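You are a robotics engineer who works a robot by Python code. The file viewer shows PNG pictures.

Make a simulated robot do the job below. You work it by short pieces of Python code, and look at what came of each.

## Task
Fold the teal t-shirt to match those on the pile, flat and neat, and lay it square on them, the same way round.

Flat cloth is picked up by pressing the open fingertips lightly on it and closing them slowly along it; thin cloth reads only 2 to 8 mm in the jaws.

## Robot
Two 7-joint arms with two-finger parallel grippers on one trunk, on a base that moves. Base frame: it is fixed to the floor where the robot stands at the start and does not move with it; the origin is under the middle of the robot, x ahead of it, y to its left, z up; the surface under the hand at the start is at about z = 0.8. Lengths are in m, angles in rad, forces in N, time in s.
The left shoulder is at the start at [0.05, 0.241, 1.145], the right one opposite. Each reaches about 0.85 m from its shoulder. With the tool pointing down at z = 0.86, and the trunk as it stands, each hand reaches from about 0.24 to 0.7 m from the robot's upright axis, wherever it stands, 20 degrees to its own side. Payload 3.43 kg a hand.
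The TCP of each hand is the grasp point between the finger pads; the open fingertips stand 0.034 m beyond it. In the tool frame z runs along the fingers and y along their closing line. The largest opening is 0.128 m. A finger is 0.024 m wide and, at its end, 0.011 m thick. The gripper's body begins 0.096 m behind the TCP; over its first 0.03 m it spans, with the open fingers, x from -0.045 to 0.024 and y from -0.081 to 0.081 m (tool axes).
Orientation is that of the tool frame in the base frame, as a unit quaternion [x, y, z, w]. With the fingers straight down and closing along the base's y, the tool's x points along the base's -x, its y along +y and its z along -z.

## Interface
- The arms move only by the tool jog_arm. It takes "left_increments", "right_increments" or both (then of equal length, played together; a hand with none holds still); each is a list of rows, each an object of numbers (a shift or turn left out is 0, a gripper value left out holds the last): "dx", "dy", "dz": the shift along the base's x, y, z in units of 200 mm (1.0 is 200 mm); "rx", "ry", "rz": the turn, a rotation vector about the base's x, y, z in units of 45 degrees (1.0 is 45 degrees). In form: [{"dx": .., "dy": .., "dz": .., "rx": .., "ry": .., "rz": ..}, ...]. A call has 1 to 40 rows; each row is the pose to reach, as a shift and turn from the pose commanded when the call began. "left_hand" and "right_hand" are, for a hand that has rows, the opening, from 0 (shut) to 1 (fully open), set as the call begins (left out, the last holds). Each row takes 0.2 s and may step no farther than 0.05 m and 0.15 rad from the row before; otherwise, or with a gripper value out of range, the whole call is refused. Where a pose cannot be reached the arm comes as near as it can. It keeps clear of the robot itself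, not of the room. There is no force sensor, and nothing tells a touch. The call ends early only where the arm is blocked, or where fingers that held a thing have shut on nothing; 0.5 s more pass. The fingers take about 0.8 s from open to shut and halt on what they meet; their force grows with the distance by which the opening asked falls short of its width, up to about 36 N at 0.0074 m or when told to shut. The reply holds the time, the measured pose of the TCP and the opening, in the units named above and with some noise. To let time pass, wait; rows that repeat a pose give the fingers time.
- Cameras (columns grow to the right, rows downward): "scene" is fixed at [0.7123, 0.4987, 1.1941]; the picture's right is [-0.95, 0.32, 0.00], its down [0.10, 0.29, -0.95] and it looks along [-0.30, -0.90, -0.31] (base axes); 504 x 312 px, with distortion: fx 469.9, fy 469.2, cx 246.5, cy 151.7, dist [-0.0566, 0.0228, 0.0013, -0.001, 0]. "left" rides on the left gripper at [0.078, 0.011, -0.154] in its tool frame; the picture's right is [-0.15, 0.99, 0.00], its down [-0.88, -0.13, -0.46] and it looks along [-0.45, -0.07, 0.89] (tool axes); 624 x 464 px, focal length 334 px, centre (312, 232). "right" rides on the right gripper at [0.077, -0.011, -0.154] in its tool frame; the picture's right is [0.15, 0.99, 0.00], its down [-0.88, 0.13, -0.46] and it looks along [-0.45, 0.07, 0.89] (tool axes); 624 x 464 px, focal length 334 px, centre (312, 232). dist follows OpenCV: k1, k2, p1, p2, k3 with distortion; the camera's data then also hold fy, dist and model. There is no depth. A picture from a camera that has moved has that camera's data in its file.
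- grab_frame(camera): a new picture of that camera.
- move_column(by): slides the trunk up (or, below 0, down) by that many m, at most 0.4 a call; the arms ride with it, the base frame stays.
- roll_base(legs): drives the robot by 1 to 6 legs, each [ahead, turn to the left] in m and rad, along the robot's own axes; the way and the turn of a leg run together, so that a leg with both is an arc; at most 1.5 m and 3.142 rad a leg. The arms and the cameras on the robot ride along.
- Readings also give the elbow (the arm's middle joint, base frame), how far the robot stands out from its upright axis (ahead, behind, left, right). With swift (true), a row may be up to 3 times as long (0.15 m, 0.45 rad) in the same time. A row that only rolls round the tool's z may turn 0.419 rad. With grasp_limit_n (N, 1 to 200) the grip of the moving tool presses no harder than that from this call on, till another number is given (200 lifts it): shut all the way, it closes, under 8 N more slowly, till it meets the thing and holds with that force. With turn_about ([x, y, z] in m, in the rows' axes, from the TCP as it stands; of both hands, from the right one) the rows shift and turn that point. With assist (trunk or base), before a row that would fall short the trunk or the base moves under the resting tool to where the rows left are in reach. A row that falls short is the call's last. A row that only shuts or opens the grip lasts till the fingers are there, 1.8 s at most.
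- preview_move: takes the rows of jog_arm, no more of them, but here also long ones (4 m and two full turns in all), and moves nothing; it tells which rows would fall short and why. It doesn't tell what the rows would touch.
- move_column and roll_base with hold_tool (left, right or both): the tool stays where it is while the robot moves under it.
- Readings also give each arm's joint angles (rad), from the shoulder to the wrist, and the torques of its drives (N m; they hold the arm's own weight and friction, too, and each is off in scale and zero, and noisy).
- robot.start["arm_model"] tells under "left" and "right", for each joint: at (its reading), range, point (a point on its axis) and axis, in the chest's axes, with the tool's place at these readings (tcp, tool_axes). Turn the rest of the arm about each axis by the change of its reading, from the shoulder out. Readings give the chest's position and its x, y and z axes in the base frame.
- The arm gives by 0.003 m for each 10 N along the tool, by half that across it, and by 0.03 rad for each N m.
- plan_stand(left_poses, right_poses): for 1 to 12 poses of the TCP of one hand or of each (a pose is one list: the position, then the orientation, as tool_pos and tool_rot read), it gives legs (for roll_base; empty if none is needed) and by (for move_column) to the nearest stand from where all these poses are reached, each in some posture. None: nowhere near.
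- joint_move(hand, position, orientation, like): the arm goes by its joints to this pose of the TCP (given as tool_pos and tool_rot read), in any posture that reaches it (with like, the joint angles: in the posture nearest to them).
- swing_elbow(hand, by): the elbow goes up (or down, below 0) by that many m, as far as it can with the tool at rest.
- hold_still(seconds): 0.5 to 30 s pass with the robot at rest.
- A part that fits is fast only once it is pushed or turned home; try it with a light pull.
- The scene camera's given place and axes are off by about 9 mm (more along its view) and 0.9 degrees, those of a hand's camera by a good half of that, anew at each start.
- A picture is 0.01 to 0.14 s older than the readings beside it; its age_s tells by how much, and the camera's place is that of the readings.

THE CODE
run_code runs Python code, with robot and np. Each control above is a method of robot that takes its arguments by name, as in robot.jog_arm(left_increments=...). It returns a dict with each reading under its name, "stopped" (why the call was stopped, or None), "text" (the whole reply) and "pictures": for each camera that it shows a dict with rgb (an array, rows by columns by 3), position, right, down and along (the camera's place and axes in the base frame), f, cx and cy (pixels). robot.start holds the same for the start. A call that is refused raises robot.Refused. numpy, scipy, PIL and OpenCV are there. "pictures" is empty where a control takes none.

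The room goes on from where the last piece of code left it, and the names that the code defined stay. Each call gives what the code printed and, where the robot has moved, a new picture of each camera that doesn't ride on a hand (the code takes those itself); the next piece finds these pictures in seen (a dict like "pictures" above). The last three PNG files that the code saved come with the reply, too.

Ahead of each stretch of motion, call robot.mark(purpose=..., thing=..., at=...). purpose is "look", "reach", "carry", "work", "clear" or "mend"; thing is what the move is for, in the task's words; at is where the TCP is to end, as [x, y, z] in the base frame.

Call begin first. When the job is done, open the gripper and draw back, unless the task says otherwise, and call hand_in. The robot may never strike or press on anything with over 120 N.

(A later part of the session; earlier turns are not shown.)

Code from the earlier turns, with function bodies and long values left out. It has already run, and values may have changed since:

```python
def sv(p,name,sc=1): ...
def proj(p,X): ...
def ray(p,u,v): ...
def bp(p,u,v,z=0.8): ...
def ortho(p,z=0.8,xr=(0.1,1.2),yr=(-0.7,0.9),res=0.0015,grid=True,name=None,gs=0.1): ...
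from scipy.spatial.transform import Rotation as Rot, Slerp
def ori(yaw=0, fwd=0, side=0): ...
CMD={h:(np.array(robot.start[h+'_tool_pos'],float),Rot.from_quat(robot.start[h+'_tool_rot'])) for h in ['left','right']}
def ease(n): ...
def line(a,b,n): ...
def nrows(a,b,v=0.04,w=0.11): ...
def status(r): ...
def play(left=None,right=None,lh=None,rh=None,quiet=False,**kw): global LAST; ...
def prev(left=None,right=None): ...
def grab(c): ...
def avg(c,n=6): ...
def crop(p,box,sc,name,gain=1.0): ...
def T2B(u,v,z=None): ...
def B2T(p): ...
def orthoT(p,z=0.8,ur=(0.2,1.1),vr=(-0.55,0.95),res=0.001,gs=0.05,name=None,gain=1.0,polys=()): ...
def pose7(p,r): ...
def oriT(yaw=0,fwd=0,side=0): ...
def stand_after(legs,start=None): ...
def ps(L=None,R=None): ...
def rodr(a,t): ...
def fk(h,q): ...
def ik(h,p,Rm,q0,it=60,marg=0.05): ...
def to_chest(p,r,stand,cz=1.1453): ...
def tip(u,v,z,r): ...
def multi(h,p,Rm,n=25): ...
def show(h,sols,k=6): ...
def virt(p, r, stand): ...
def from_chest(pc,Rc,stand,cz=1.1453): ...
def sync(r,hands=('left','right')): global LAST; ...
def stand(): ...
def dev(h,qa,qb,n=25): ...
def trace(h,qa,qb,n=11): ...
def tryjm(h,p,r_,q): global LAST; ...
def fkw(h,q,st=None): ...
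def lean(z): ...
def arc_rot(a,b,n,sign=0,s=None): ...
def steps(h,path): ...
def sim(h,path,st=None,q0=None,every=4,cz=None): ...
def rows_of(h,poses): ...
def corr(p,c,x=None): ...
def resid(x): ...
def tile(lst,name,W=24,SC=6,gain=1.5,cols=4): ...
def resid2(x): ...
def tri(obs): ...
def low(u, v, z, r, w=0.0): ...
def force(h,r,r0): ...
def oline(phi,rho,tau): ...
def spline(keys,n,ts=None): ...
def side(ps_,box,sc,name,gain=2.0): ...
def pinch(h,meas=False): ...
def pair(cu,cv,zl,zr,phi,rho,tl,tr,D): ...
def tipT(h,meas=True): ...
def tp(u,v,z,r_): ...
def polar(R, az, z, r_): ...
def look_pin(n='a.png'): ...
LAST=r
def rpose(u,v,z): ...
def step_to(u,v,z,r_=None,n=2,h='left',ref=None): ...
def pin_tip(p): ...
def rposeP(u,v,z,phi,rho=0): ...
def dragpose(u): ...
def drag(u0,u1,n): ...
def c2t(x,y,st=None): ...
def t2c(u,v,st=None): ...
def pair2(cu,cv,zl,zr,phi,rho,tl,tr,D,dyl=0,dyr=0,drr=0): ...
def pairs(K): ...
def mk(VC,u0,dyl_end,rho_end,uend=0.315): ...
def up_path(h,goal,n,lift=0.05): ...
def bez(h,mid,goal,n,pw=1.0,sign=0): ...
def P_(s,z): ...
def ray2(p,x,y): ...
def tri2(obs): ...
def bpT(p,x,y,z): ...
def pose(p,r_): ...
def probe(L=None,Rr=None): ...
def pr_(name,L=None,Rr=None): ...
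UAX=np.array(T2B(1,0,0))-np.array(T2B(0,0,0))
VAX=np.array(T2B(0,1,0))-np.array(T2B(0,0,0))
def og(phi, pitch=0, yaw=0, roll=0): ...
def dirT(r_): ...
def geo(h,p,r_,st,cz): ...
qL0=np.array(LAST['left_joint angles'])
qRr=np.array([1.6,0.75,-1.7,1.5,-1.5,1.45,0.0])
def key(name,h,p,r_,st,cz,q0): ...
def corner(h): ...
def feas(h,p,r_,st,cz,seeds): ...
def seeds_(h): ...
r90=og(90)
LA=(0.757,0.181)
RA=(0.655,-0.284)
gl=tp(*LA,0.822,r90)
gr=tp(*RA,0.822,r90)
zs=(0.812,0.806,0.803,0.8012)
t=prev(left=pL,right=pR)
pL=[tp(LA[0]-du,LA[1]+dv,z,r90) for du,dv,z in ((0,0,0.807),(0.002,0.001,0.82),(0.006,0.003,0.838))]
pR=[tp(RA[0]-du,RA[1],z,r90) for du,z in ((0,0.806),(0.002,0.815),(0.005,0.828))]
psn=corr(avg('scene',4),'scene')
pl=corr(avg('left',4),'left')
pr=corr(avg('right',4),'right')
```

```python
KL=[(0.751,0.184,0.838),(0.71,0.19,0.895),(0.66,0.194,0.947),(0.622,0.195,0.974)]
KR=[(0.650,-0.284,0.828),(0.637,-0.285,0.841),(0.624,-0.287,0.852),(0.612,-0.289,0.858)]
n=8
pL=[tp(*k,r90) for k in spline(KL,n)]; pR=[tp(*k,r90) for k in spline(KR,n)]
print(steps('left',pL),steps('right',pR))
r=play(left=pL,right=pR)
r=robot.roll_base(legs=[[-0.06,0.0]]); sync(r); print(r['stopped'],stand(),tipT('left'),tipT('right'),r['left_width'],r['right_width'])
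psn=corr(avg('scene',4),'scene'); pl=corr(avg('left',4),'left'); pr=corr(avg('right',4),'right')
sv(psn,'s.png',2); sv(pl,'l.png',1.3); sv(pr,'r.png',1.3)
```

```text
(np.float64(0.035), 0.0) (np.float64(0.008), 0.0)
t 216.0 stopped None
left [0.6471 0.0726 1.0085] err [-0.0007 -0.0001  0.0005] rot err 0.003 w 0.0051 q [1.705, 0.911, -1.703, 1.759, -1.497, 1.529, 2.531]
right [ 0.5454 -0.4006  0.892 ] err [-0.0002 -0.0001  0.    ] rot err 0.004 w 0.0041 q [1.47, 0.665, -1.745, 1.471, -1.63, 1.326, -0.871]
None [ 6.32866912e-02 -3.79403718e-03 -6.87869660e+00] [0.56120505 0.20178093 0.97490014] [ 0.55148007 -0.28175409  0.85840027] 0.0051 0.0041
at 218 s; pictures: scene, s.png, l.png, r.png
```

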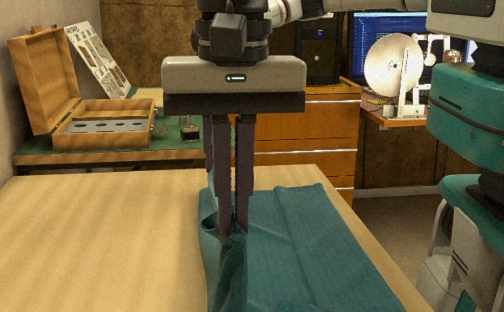

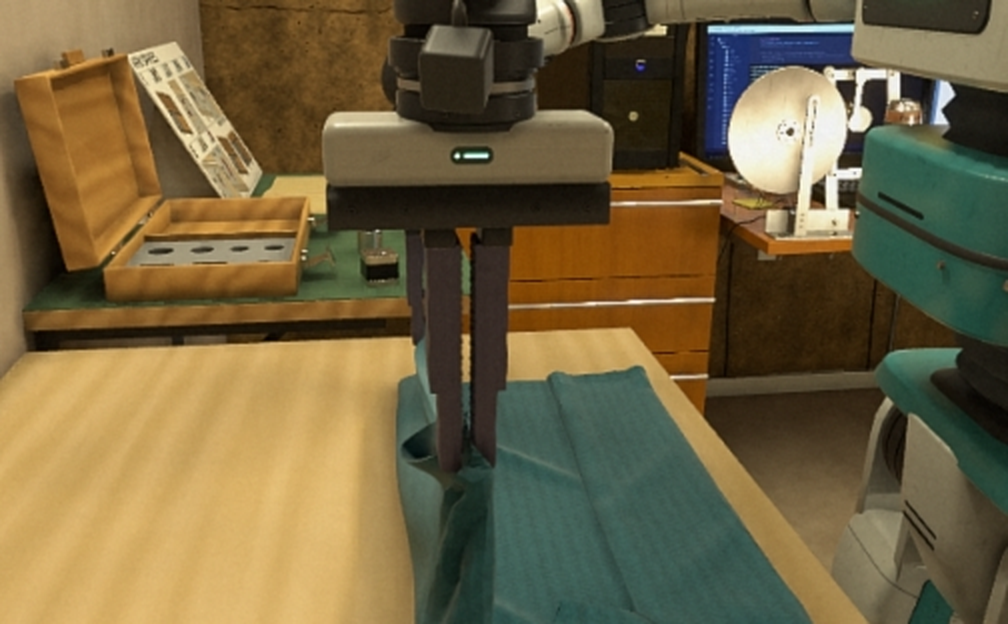

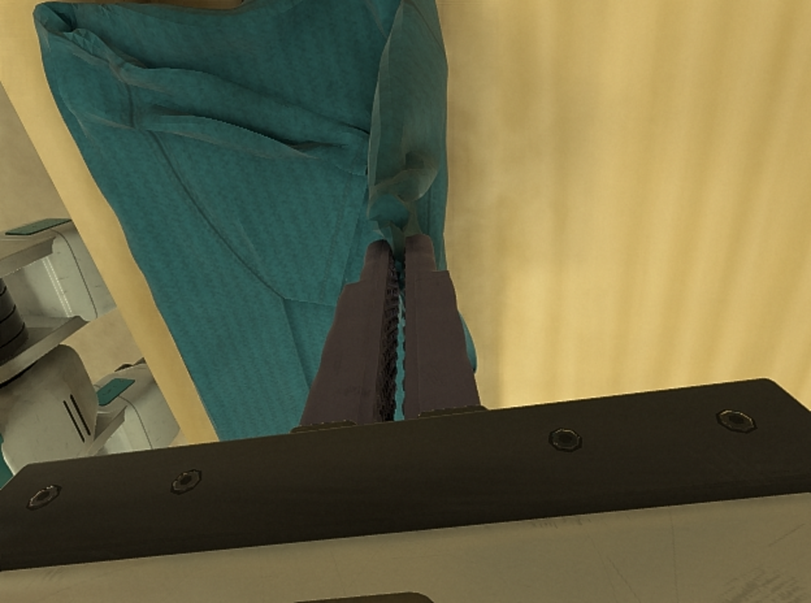

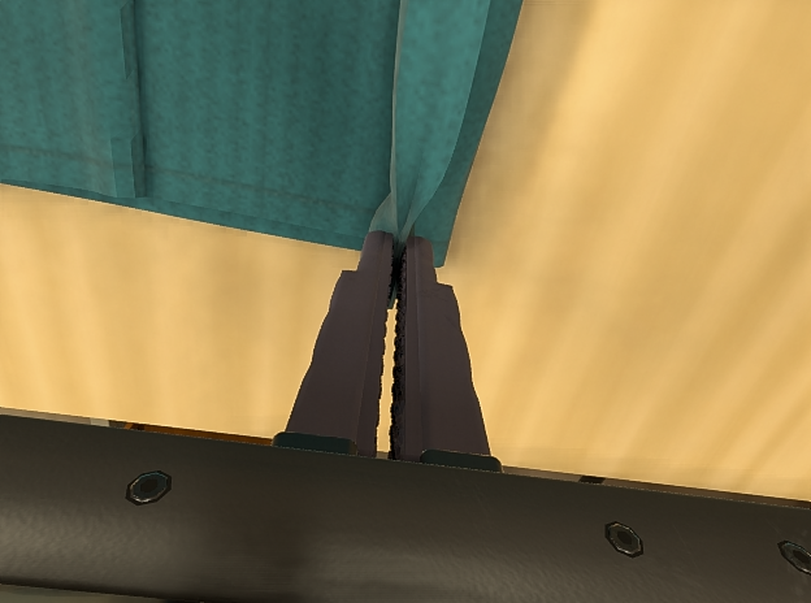

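```python
r90l=og(90,0,0,10)
l0=tipT('left',False); r0_=tipT('right',False)
KL=[tuple(l0),(0.51,0.20,0.95),(0.465,0.198,0.90),(0.435,0.196,0.85)]
KR=[tuple(r0_),(0.543,-0.283,0.851),(0.533,-0.284,0.84),(0.526,-0.285,0.826)]
n=8; s=ease(n)
sl=Slerp([0,1],Rot.concatenate([CMD['left'][1],r90l])); sr=Slerp([0,1],Rot.concatenate([CMD['right'][1],r90l]))
pL=[tp(*k,sl(min(t,1))) for k,t in zip(spline(KL,n),s)]; pR=[tp(*k,sr(min(t,1))) for k,t in zip(spline(KR,n),s)]
print(steps('left',pL),steps('right',pR))
t=prev(left=pL,right=pR); print(t)
if t.startswith('every row'):
    r=play(left=pL,right=pR)
    psn=corr(avg('scene',4),'scene'); pl=corr(avg('left',4),'left'); pr=corr(avg('right',4),'right')
    orthoT(psn,z=0.808,ur=(0.25,0.70),vr=(-0.4,0.15),res=0.0006,gs=0.05,name='os.png',gain=1.2)
    orthoT(pl,z=0.808,ur=(0.25,0.70),vr=(0.0,0.40),res=0.0005,gs=0.05,name='ol.png',gain=1.8)
    orthoT(pr,z=0.808,ur=(0.25,0.70),vr=(-0.38,-0.12),res=0.0005,gs=0.05,name='or.png',gain=1.2)
```

```text
(np.float64(0.033), 0.026) (np.float64(0.008), 0.026)
every row is in reach
t 220.8 stopped None
left [0.4594 0.1104 0.8845] err [ 0.0008 -0.0001  0.001 ] rot err 0.002 w 0.0051 q [1.307, 1.117, -1.752, 2.344, -2.131, 1.332, 3.005]
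right [ 0.4573 -0.3793  0.8607] err [ 0.0011 -0.0003  0.0012] rot err 0.002 w 0.0038 q [1.408, 0.817, -1.799, 1.754, -1.895, 1.145, -0.66]
at 221 s; pictures: scene, os.png, ol.png, or.png
```

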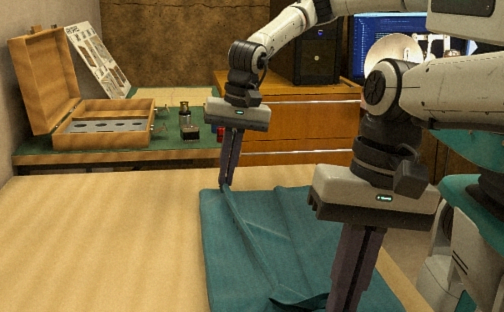

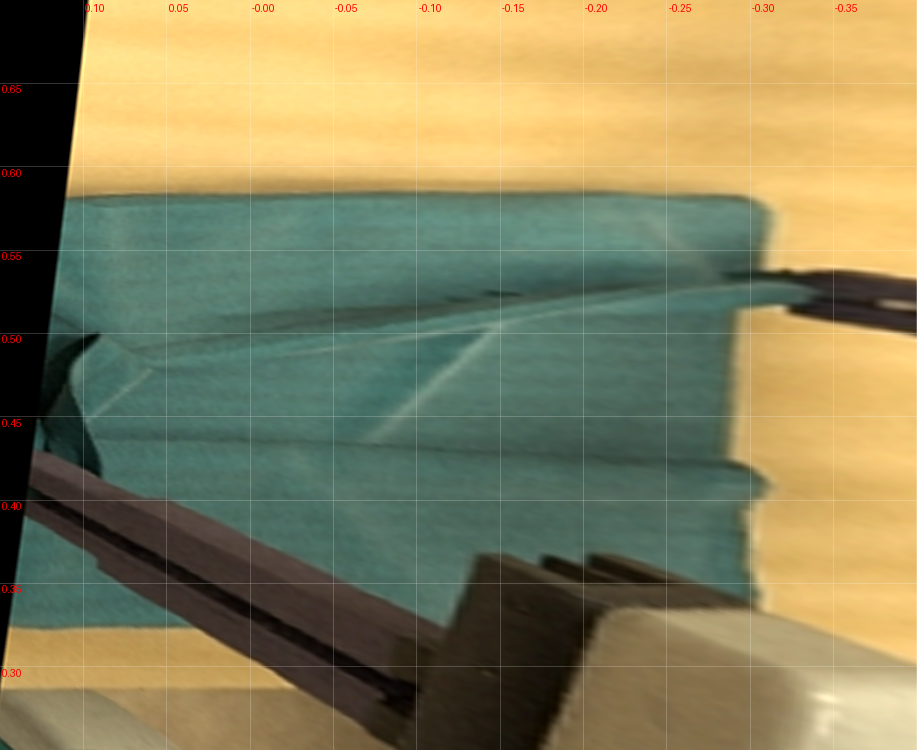

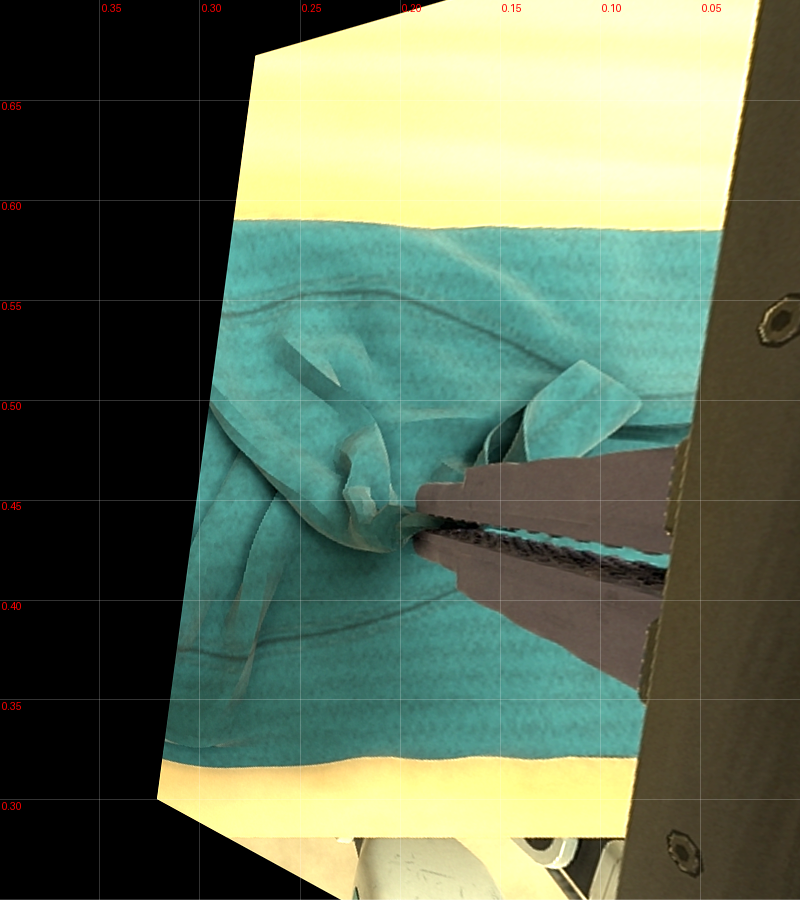

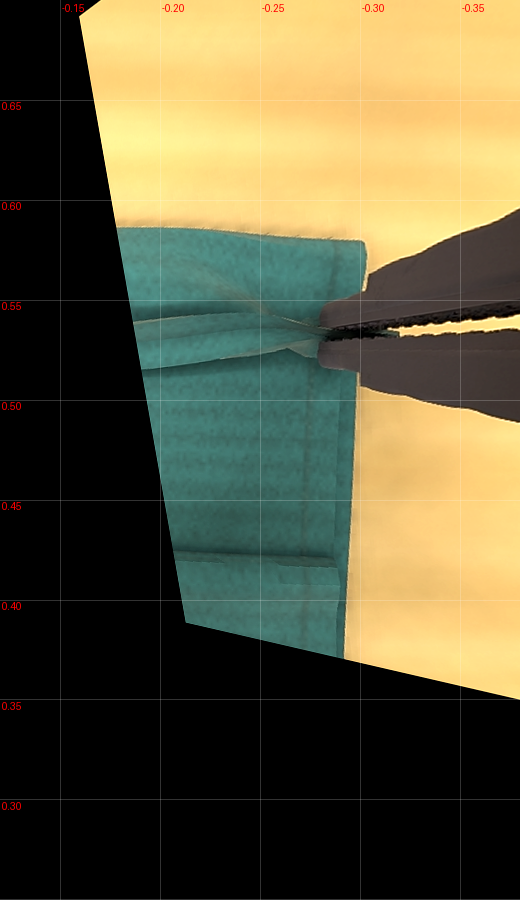

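```python
pl=corr(avg('left',8),'left'); psn=corr(avg('scene',8),'scene'); PL4=pl; PS4=psn
crop(pl,(200,40,560,340),3,'l.png',2.0)
crop(psn,(180,170,400,312),5,'s.png',1.6)
```

```text
at 221 s; pictures: l.png, s.png
```

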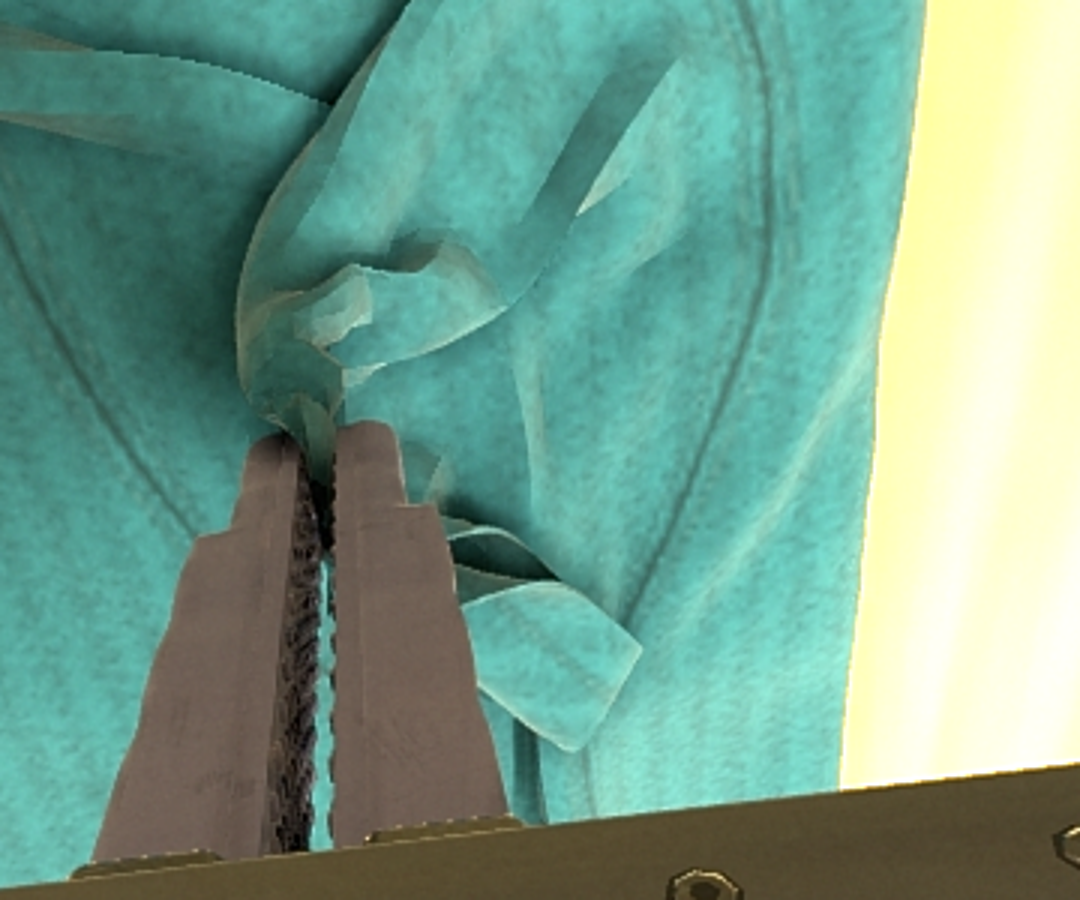

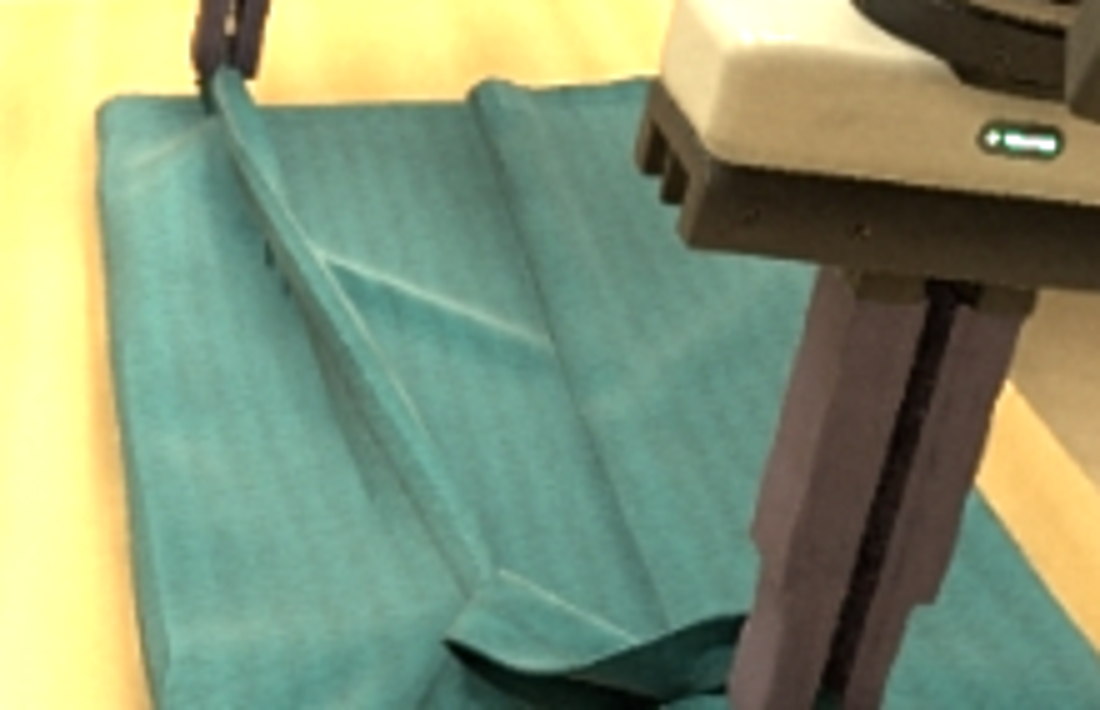

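```python
rl=og(65,0,0,0); rl=Rot.from_rotvec(-VAX*np.radians(10))*rl
pL=line(CMD['left'],tp(0.413,0.197,0.814,rl),5); pR=line(CMD['right'],tp(0.521,-0.286,0.811,r90l),5)
print(steps('left',pL),steps('right',pR))
t=prev(left=pL,right=pR); print(t)
if t.startswith('every row'):
    r=play(left=pL,right=pR)
    robot.mark(purpose='clear',thing='teal t-shirt, far side',at=[float(x) for x in tip(0.40,0.18,0.90,r90)])
    r=play(left=pL[-1:],right=pR[-1:],lh=0.06/0.128,rh=0.06/0.128)
    psn=corr(avg('scene',4),'scene'); pl=corr(avg('left',4),'left'); pr=corr(avg('right',4),'right')
    crop(pl,(170,40,560,340),3,'l.png',2.0); crop(pr,(170,40,560,340),2.5,'r.png',1.3); crop(psn,(180,170,400,312),5,'s.png',1.6)
```

```text
(np.float64(0.01), 0.108) (np.float64(0.004), 0.0)
every row is in reach
t 222.3 stopped None
left [0.4382 0.1156 0.8487] err [ 0.001  -0.0001  0.0012] rot err 0.004 w 0.0054 q [1.241, 1.108, -1.847, 2.347, -2.272, 1.267, 2.644]
right [ 0.4525 -0.3791  0.8464] err [ 0.0014 -0.0001  0.0019] rot err 0.002 w 0.0038 q [1.381, 0.817, -1.81, 1.751, -1.925, 1.119, -0.648]
t 227.5 stopped None
left [0.4381 0.1156 0.8491] err [ 0.0009 -0.0001  0.0016] rot err 0.004 w 0.0605 q [1.241, 1.108, -1.847, 2.349, -2.274, 1.267, 2.642]
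right [ 0.4524 -0.3792  0.8455] err [ 0.0013 -0.0002  0.001 ] rot err 0.002 w 0.0602 q [1.379, 0.817, -1.81, 1.749, -1.927, 1.117, -0.648]
Traceback (most recent call last):
  File "code114", line 11, in <module>
    crop(pl,(170,40,560,340),3,'l.png',2.0); crop(pr,(170,40,560,340),2.5,'r.png',1.3); crop(psn,(180,170,400,312),5,'s.png',1.6)
                                             ~~~~^^^^^^^^^^^^^^^^^^^^^^^^^^^^^^^^^^^^^
  File "code5", line 8, in crop
    im=im.resize((im.width*sc,im.height*sc),Image.BICUBIC); im.save(name)
TypeError: 'float' object cannot be interpreted as an integer
at 228 s; pictures: scene, l.png
```

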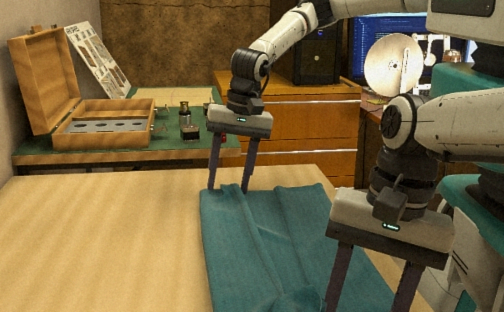

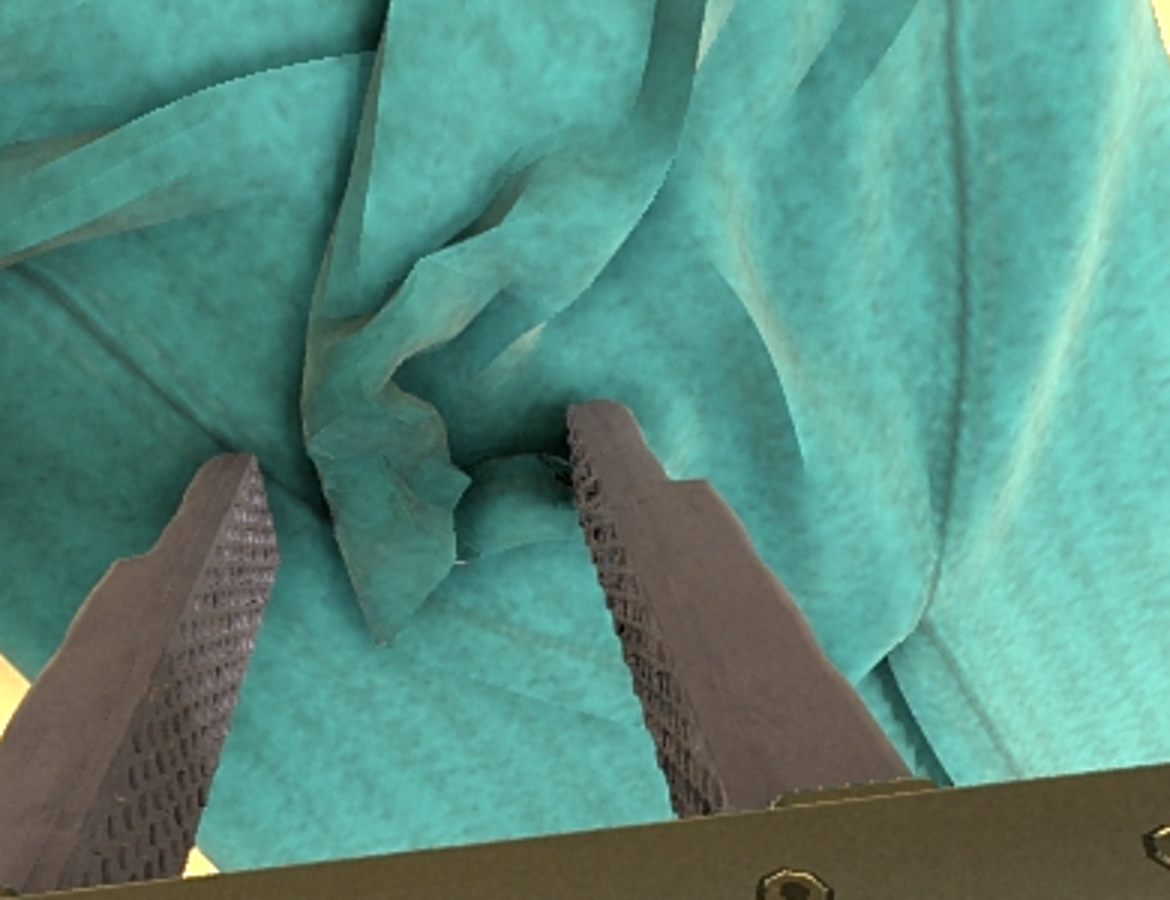

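```python
crop(pr,(170,40,560,340),3,'r.png',1.3); crop(psn,(180,170,400,312),5,'s.png',1.6)
orthoT(pl,z=0.81,ur=(0.30,0.62),vr=(0.05,0.35),res=0.0004,gs=0.05,name='ol.png',gain=1.8)
```

```text
at 228 s; pictures: r.png, s.png, ol.png
```

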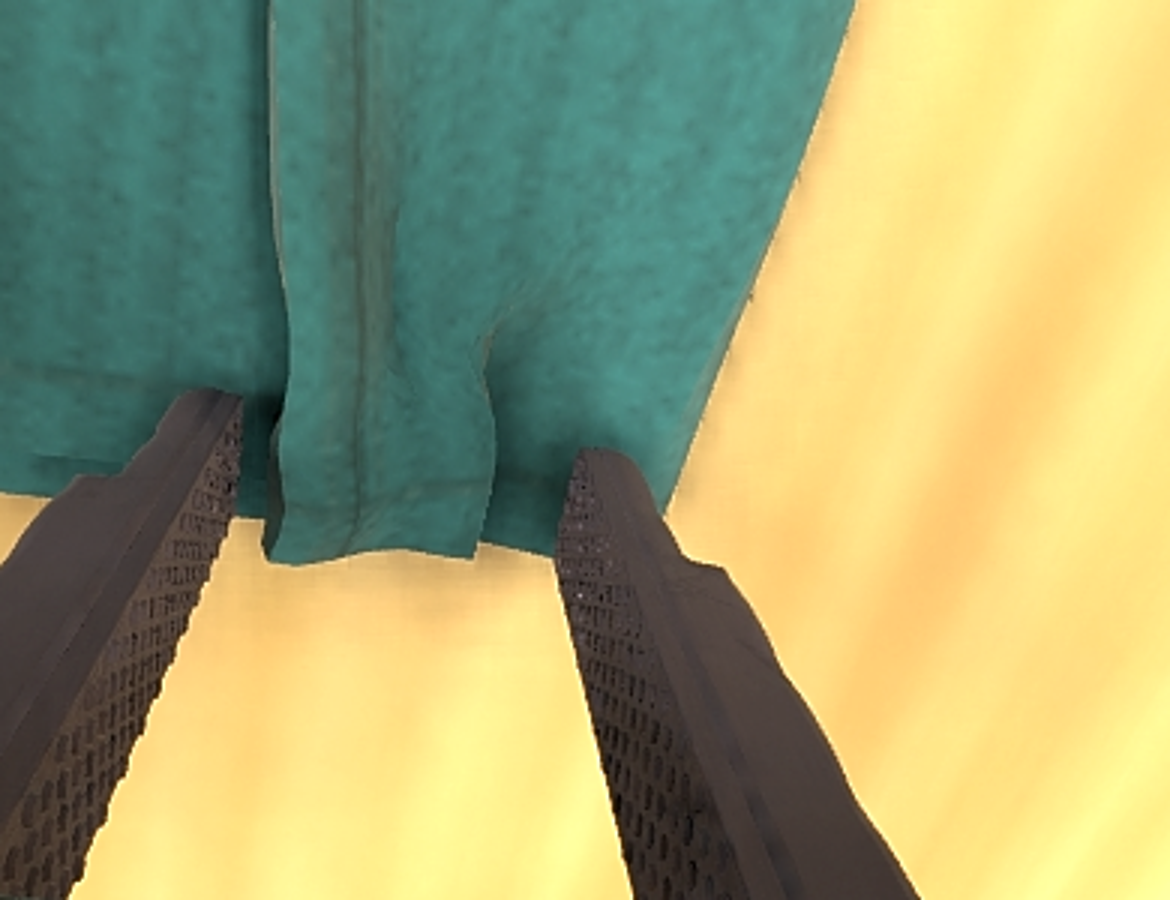

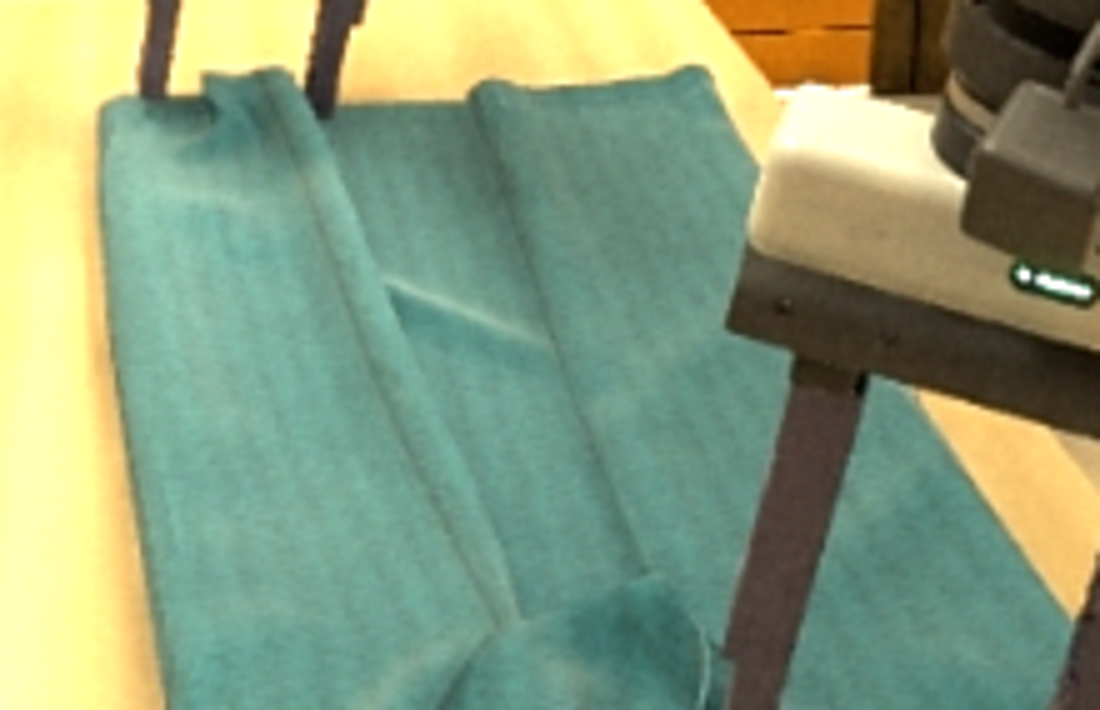

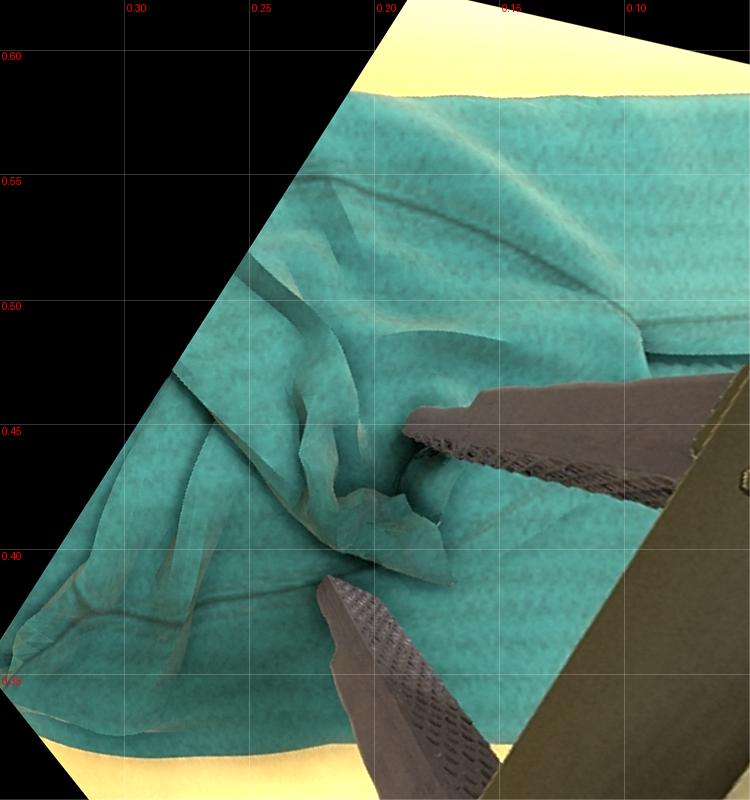

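```python
def fpose(u,v,z,r_,w,towards):
    # pose such that the finger lying toward `towards` (base vector) has its tip centre over (u,v) and lowest corner at z
    Y=r_.apply([0,1,0]); X=r_.apply([1,0,0]); sg=1 if Y@towards>0 else -1
    c=np.array(T2B(u,v,z+0.0055*abs(Y[2])+0.0114*abs(X[2])))-sg*Y*(w/2+0.0055)
    return (c-0.034*r_.apply([0,0,1]),r_)
def fpos(h,w,towards):
    p,r_=CMD[h]; Y=r_.apply([0,1,0]); sg=1 if Y@towards>0 else -1
    return B2T(p+0.034*r_.apply([0,0,1])+sg*Y*(w/2+0.0055))
fl=fpos('left',0.06,UAX); fr=fpos('right',0.06,UAX); print(fl,fr)
n=9; pL=[];pR=[]
for i in range(1,n+1):
    s=i/n; a=min(1,s*1.8)
    rho=10-24*a
    pL.append(fpose(fl[0]-0.062*s,fl[1]+0.018*s,fl[2]+(0.8125-fl[2])*min(1,3*s),oline(65,rho,0),0.06,UAX))
    pR.append(fpose(fr[0]-0.068*s,fr[1],fr[2]+(0.8095-fr[2])*min(1,3*s),oline(90,rho,0),0.06,UAX))
pL+=[fpose(fl[0]-0.068,fl[1]+0.02,0.825,oline(65,-14,0),0.06,UAX)]; pR+=[fpose(fr[0]-0.074,fr[1],0.822,oline(90,-14,0),0.06,UAX)]
pL+=line(pL[-1],tp(0.44,0.22,0.95,oline(65,0,0)),5); pR+=line(pR[-1],tp(0.43,-0.25,0.92,oline(65,0,0)),5)
print(steps('left',pL),steps('right',pR))
t=prev(left=pL,right=pR); print(t)
if t.startswith('every row'):
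    r=play(left=pL,right=pR)
    psn=corr(avg('scene',4),'scene'); pl=corr(avg('left',4),'left'); pr=corr(avg('right',4),'right')
    orthoT(pl,z=0.808,ur=(0.25,0.70),vr=(0.0,0.42),res=0.0005,gs=0.05,name='ol.png',gain=1.8)
    orthoT(pr,z=0.808,ur=(0.25,0.70),vr=(-0.38,-0.05),res=0.0005,gs=0.05,name='or.png',gain=1.2)
    crop(psn,(180,150,420,312),4,'s.png',1.5)
```

```text
[0.44468513 0.18199705 0.81958694] [ 0.55596068 -0.286       0.81716451]
(np.float64(0.036), 0.1) (np.float64(0.025), 0.124)
every row is in reach
t 231.0 stopped None
left [0.4745 0.1322 0.9859] err [0.0006 0.0002 0.0019] rot err 0.005 w 0.0605 q [1.595, 1.182, -1.63, 2.25, -1.585, 1.538, 2.321]
right [ 0.3754 -0.3279  0.9551] err [ 0.001  -0.0004  0.0011] rot err 0.006 w 0.0602 q [1.585, 0.885, -1.721, 2.061, -1.632, 1.438, -0.072]
at 231 s; pictures: scene, ol.png, or.png, s.png
```

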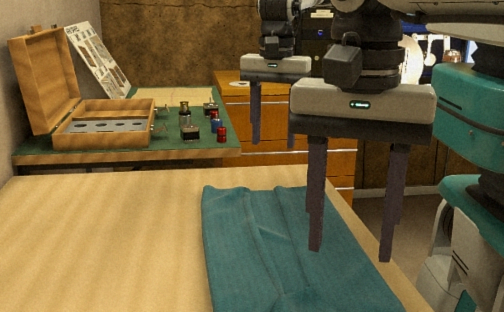

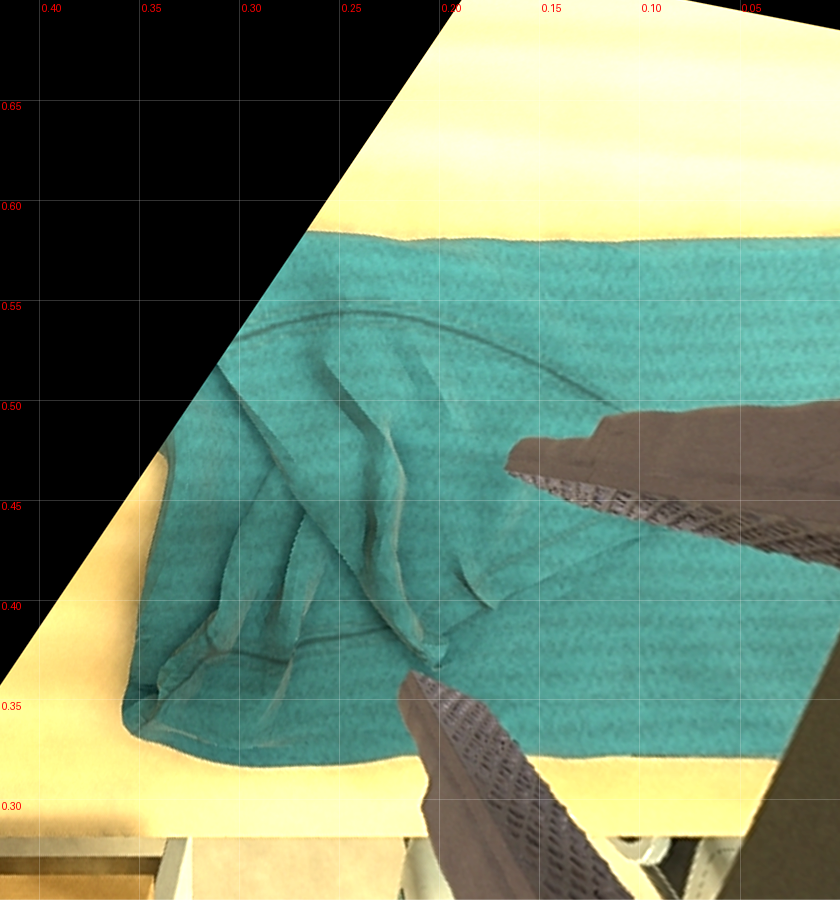

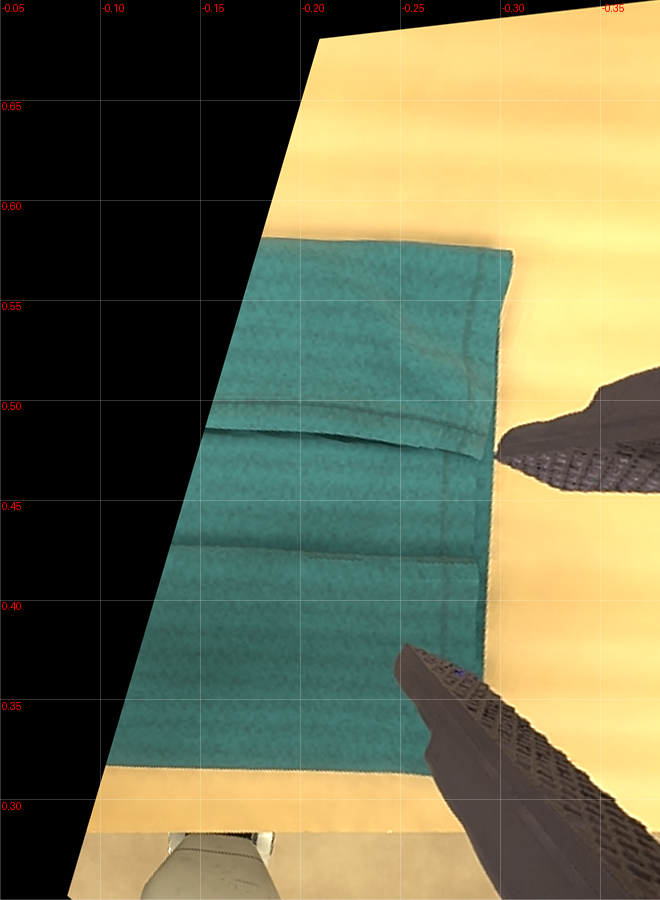

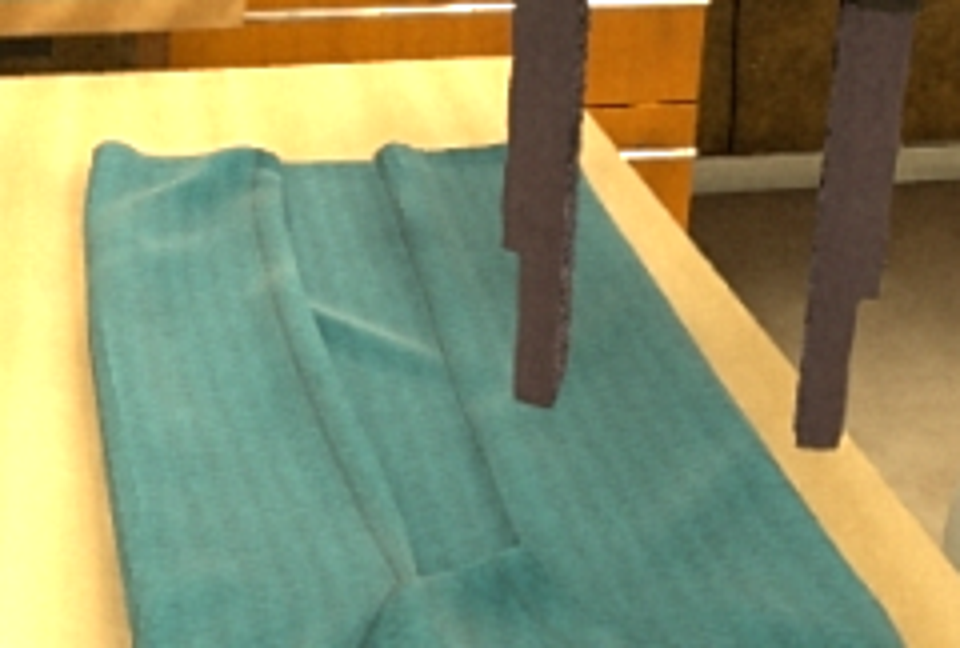

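```python
robot.mark(purpose='reach',thing='teal t-shirt, hem',at=[float(x) for x in tip(0.54,-0.275,0.803,og(0))])
pL=line(CMD['left'],tp(0.545,0.22,0.96,og(23)),8); pR=line(CMD['right'],tp(0.43,-0.19,0.93,og(23)),8)
print(steps('left',pL),steps('right',pR))
t=prev(left=pL,right=pR); print(t)
if t.startswith('every row'):
    r=play(left=pL,right=pR,lh=0.034/0.128,rh=0.034/0.128,grasp_limit_n=200)
    pl=corr(avg('left',6),'left'); PL5=pl
    sv(pl,'l.png',1.5)
    orthoT(pl,z=0.808,ur=(0.25,0.70),vr=(0.0,0.45),res=0.0005,gs=0.05,name='ol.png',gain=1.8)
```

```text
(np.float64(0.016), 0.113) (np.float64(0.009), 0.113)
every row is in reach
t 233.1 stopped None
left [0.5776 0.112  0.9951] err [0.0006 0.     0.0011] rot err 0.003 w 0.0343 q [1.604, 0.99, -1.618, 1.827, -1.557, 1.55, 1.36]
right [ 0.3867 -0.2695  0.9652] err [ 0.0009 -0.0009  0.0012] rot err 0.005 w 0.034 q [1.587, 0.709, -1.695, 2.042, -1.611, 1.461, 0.815]
at 233 s; pictures: scene, l.png, ol.png
```

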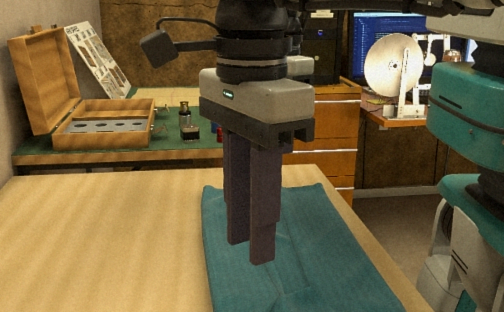

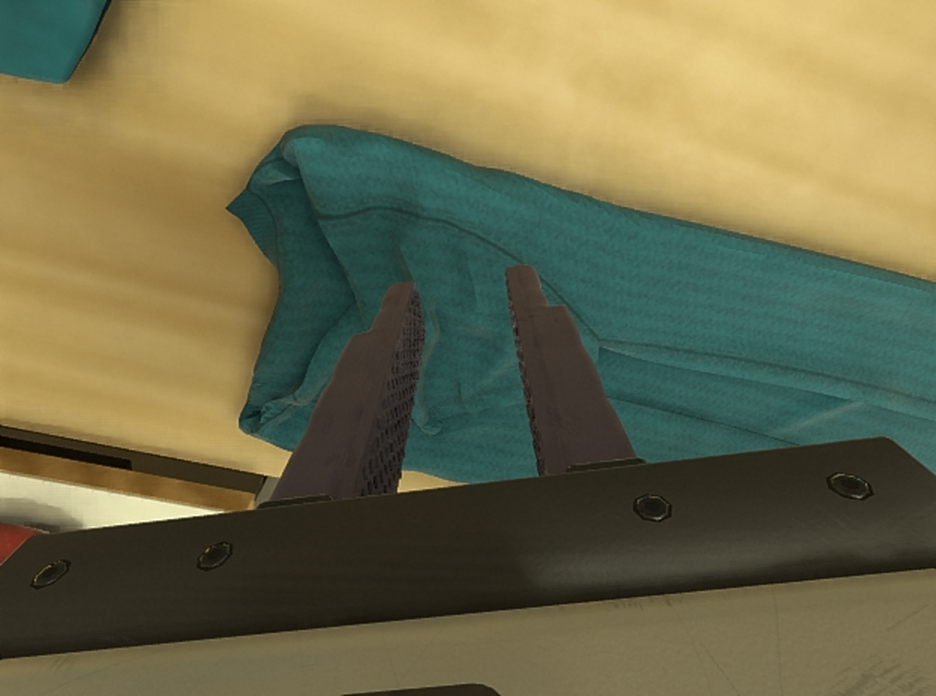

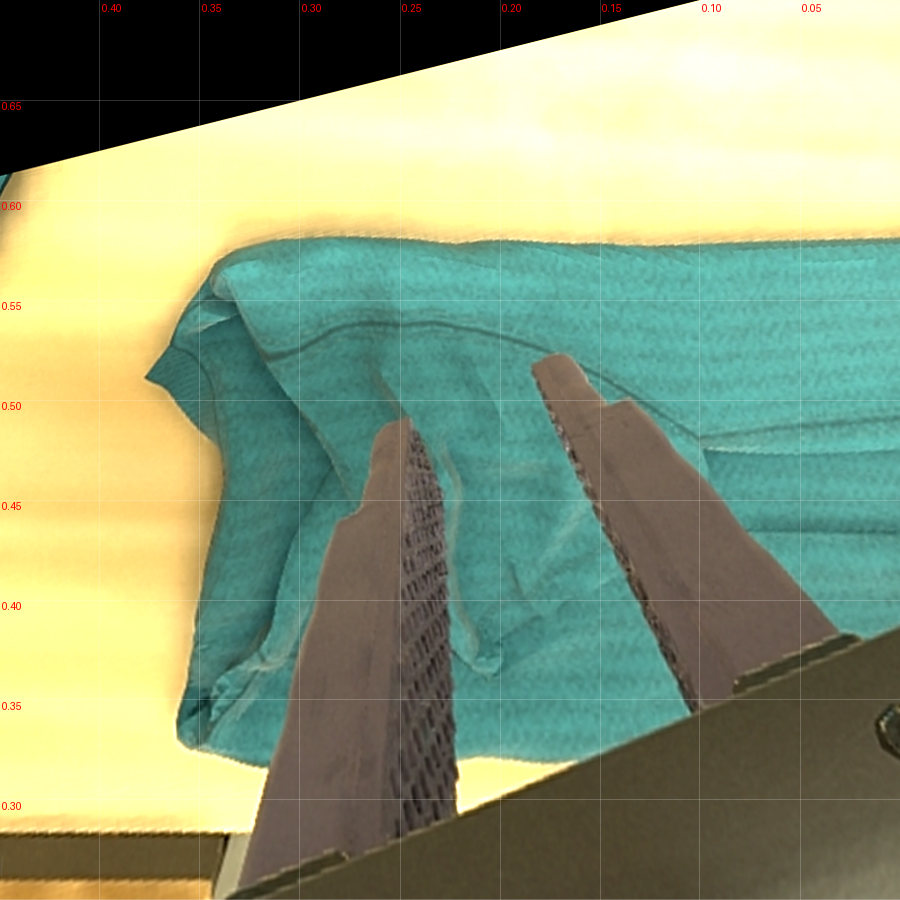

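```python
stB=(0.063,-0.004,-30); czB=LAST['chest position'][2]
key('B pick','left',*tp(0.54,-0.279,0.803,og(0)),stB,czB,qL0)
key('B pick','right',*tp(0.352,-0.27,0.803,og(0)),stB,czB,qRr)
for (v,z) in ((-0.2,1.06),(-0.08,1.0),(0.0,0.92)):
    key(f'apex {v}','left',*tp(0.54,v,z,og(0)),stB,czB,qL0); key('apex','right',*tp(0.352,v,z,og(0)),stB,czB,qRr)
stC=(0.02,0.003,11)
for (v,z) in ((-0.08,1.0),(0.0,0.92),(0.1,0.815)):
    key(f'C {v}','left',*tp(0.54,v,z,og(0)),stC,czB,qL0); key('C','right',*tp(0.352,v,z,og(0)),stC,czB,qRr)
```

```text
B pick           l d 0.578 [ 1.35 -0.05 -1.78  0.8  -1.6   1.28  1.39] e 0.000 elb [0.47 0.   1.16]
B pick           r d 0.401 [ 1.33  0.48 -1.81  1.84 -1.89  1.3   0.91] e 0.000 elb [ 0.16 -0.48  1.16]
apex -0.2        l d 0.502 [ 1.79  0.31 -1.59  1.35 -1.37  1.66  1.57] e 0.000 elb [0.52 0.1  1.3 ]
apex             r d 0.381 [ 1.81  0.34 -1.49  1.93 -1.31  1.64  1.09] e 0.000 elb [ 0.2  -0.46  1.3 ]
apex -0.08       l d 0.409 [ 1.77  0.71 -1.7   1.81 -1.43  1.53  1.61] e 0.000 elb [0.53 0.22 1.28]
apex             r d 0.401 [ 1.74 -0.02 -1.58  1.84 -1.41  1.51  1.34] e 0.000 elb [ 0.26 -0.37  1.29]
apex 0.0         l d 0.364 [ 1.62  0.97 -1.77  2.   -1.61  1.41  1.55] e 0.000 elb [0.52 0.3  1.24]
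apex             r d 0.439 [ 1.55 -0.28 -1.69  1.67 -1.6   1.46  1.43] e 0.000 elb [ 0.29 -0.29  1.22]
C -0.08          l d 0.614 [ 1.59 -0.35 -1.44  0.76 -1.65  1.61  0.96] e 0.033 elb [0.33 0.18 1.24]
C                r d 0.280 [ 1.83  0.77 -1.69  2.32 -1.39  1.49  1.72] e 0.000 elb [ 0.38 -0.38  1.29]
C 0.0            l d 0.575 [ 1.54 -0.24 -1.69  0.82 -1.52  1.47  0.87] e 0.000 elb [0.33 0.21 1.22]
C                r d 0.329 [ 1.58  0.47 -1.73  2.14 -1.65  1.44  1.86] e 0.000 elb [ 0.42 -0.29  1.23]
C 0.1            l d 0.558 [ 1.38  0.01 -1.78  0.97 -1.61  1.29  0.8 ] e 0.000 elb [0.32 0.29 1.17]
C                r d 0.428 [ 1.29  0.13 -1.76  1.72 -1.88  1.4   1.84] e 0.000 elb [ 0.41 -0.19  1.14]
at 233 s; pictures: none, as the robot has not moved
```

```python
r=robot.roll_base(legs=[[0.0,float(np.radians(-23.1))]]); sync(r); print(r['stopped'],stand(),tipT('left'),tipT('right'))
r00=og(-2)
pL=line(CMD['left'],tp(0.54,-0.279,0.85,r00),9); pR=line(CMD['right'],tp(0.352,-0.27,0.85,r00),9)
print(steps('left',pL),steps('right',pR))
t=prev(left=pL,right=pR); print(t)
if t.startswith('every row'):
    r=play(left=pL,right=pR)
    pl=corr(avg('left',6),'left'); pr=corr(avg('right',6),'right')
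    orthoT(pl,z=0.806,ur=(0.40,0.65),vr=(-0.40,-0.15),res=0.0003,gs=0.02,name='ol.png',gain=1.3)
    orthoT(pr,z=0.806,ur=(0.25,0.50),vr=(-0.40,-0.15),res=0.0003,gs=0.02,name='or.png',gain=1.3)
```

```text
None [ 6.36220994e-02 -3.42322543e-03 -2.96851921e+01] [0.59527089 0.01574635 0.96070014] [ 0.3303609  -0.31803979  0.93110007]
(np.float64(0.044), 0.006) (np.float64(0.013), 0.005)
every row is in reach
t 237.6 stopped None
left [ 0.4769 -0.3774  0.8854] err [ 0.0001 -0.0005  0.0014] rot err 0.002 w 0.0343 q [1.388, -0.009, -1.646, 0.888, -1.667, 1.4, 1.396]
right [ 0.2933 -0.3325  0.8852] err [-0.0007 -0.0003  0.0012] rot err 0.005 w 0.034 q [1.428, 0.513, -1.775, 1.927, -1.791, 1.36, 0.963]
at 238 s; pictures: scene, ol.png, or.png
```

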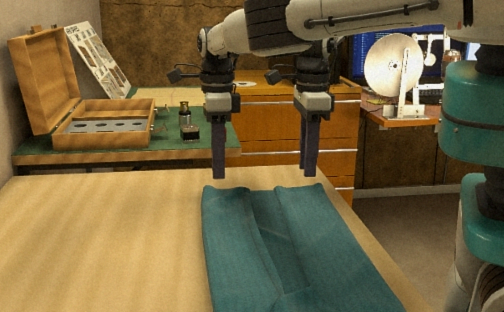

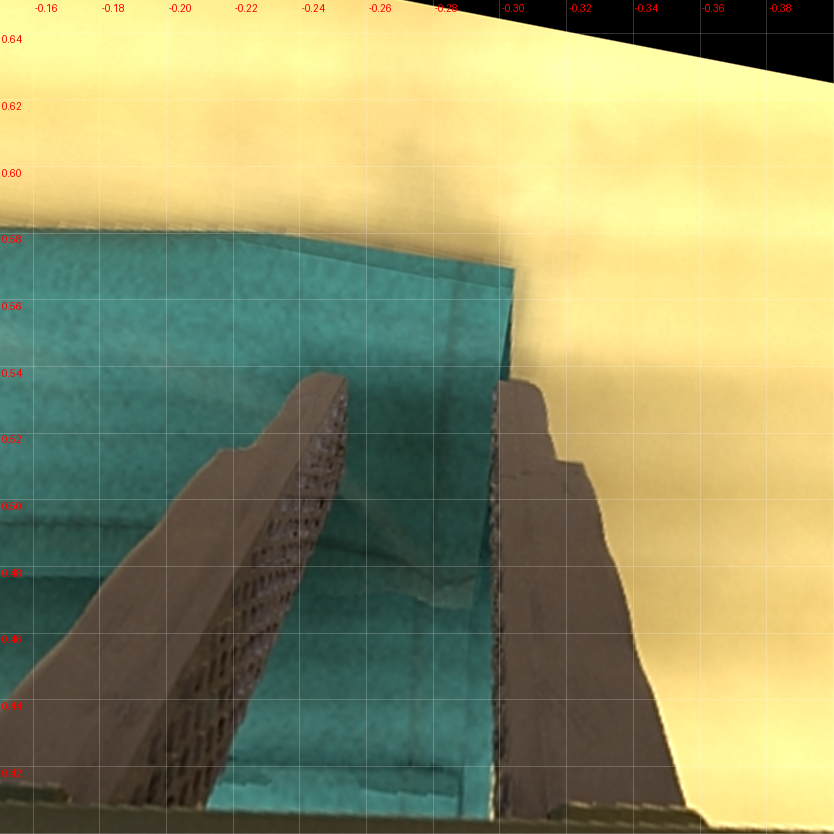

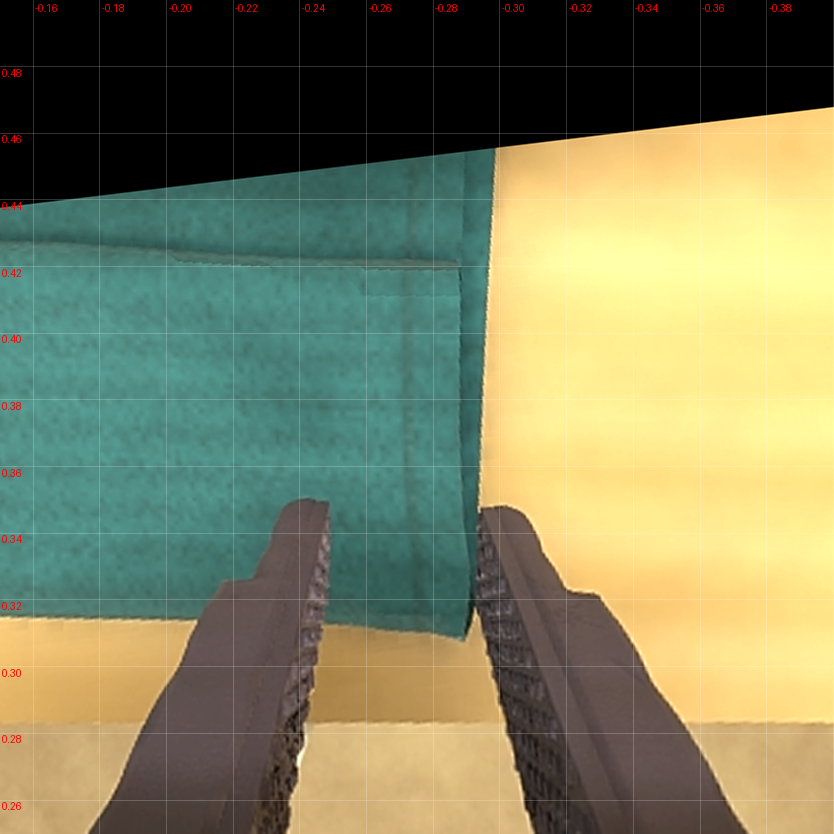

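```python
LB=(0.538,-0.274); RB=(0.352,-0.264)
zs=(0.838,0.824,0.813,0.807,0.804,0.8022)
pL=[tp(*LB,z,r00) for z in zs]; pR=[tp(*RB,z,r00) for z in zs]
r=play(left=pL,right=pR); print(tipT('left'),tipT('right'))
```

```text
t 239.2 stopped None
left [ 0.4757 -0.3718  0.8391] err [-0.0001 -0.0002  0.0029] rot err 0.003 w 0.0343 q [1.311, -0.024, -1.679, 0.836, -1.7, 1.323, 1.374]
right [ 0.2945 -0.3262  0.839 ] err [-0.0007  0.0001  0.0028] rot err 0.006 w 0.0343 q [1.34, 0.475, -1.824, 1.859, -1.885, 1.295, 0.969]
[ 0.53797594 -0.2742637   0.80510014] [ 0.35147746 -0.26413823  0.80500054]
at 239 s; pictures: scene
```

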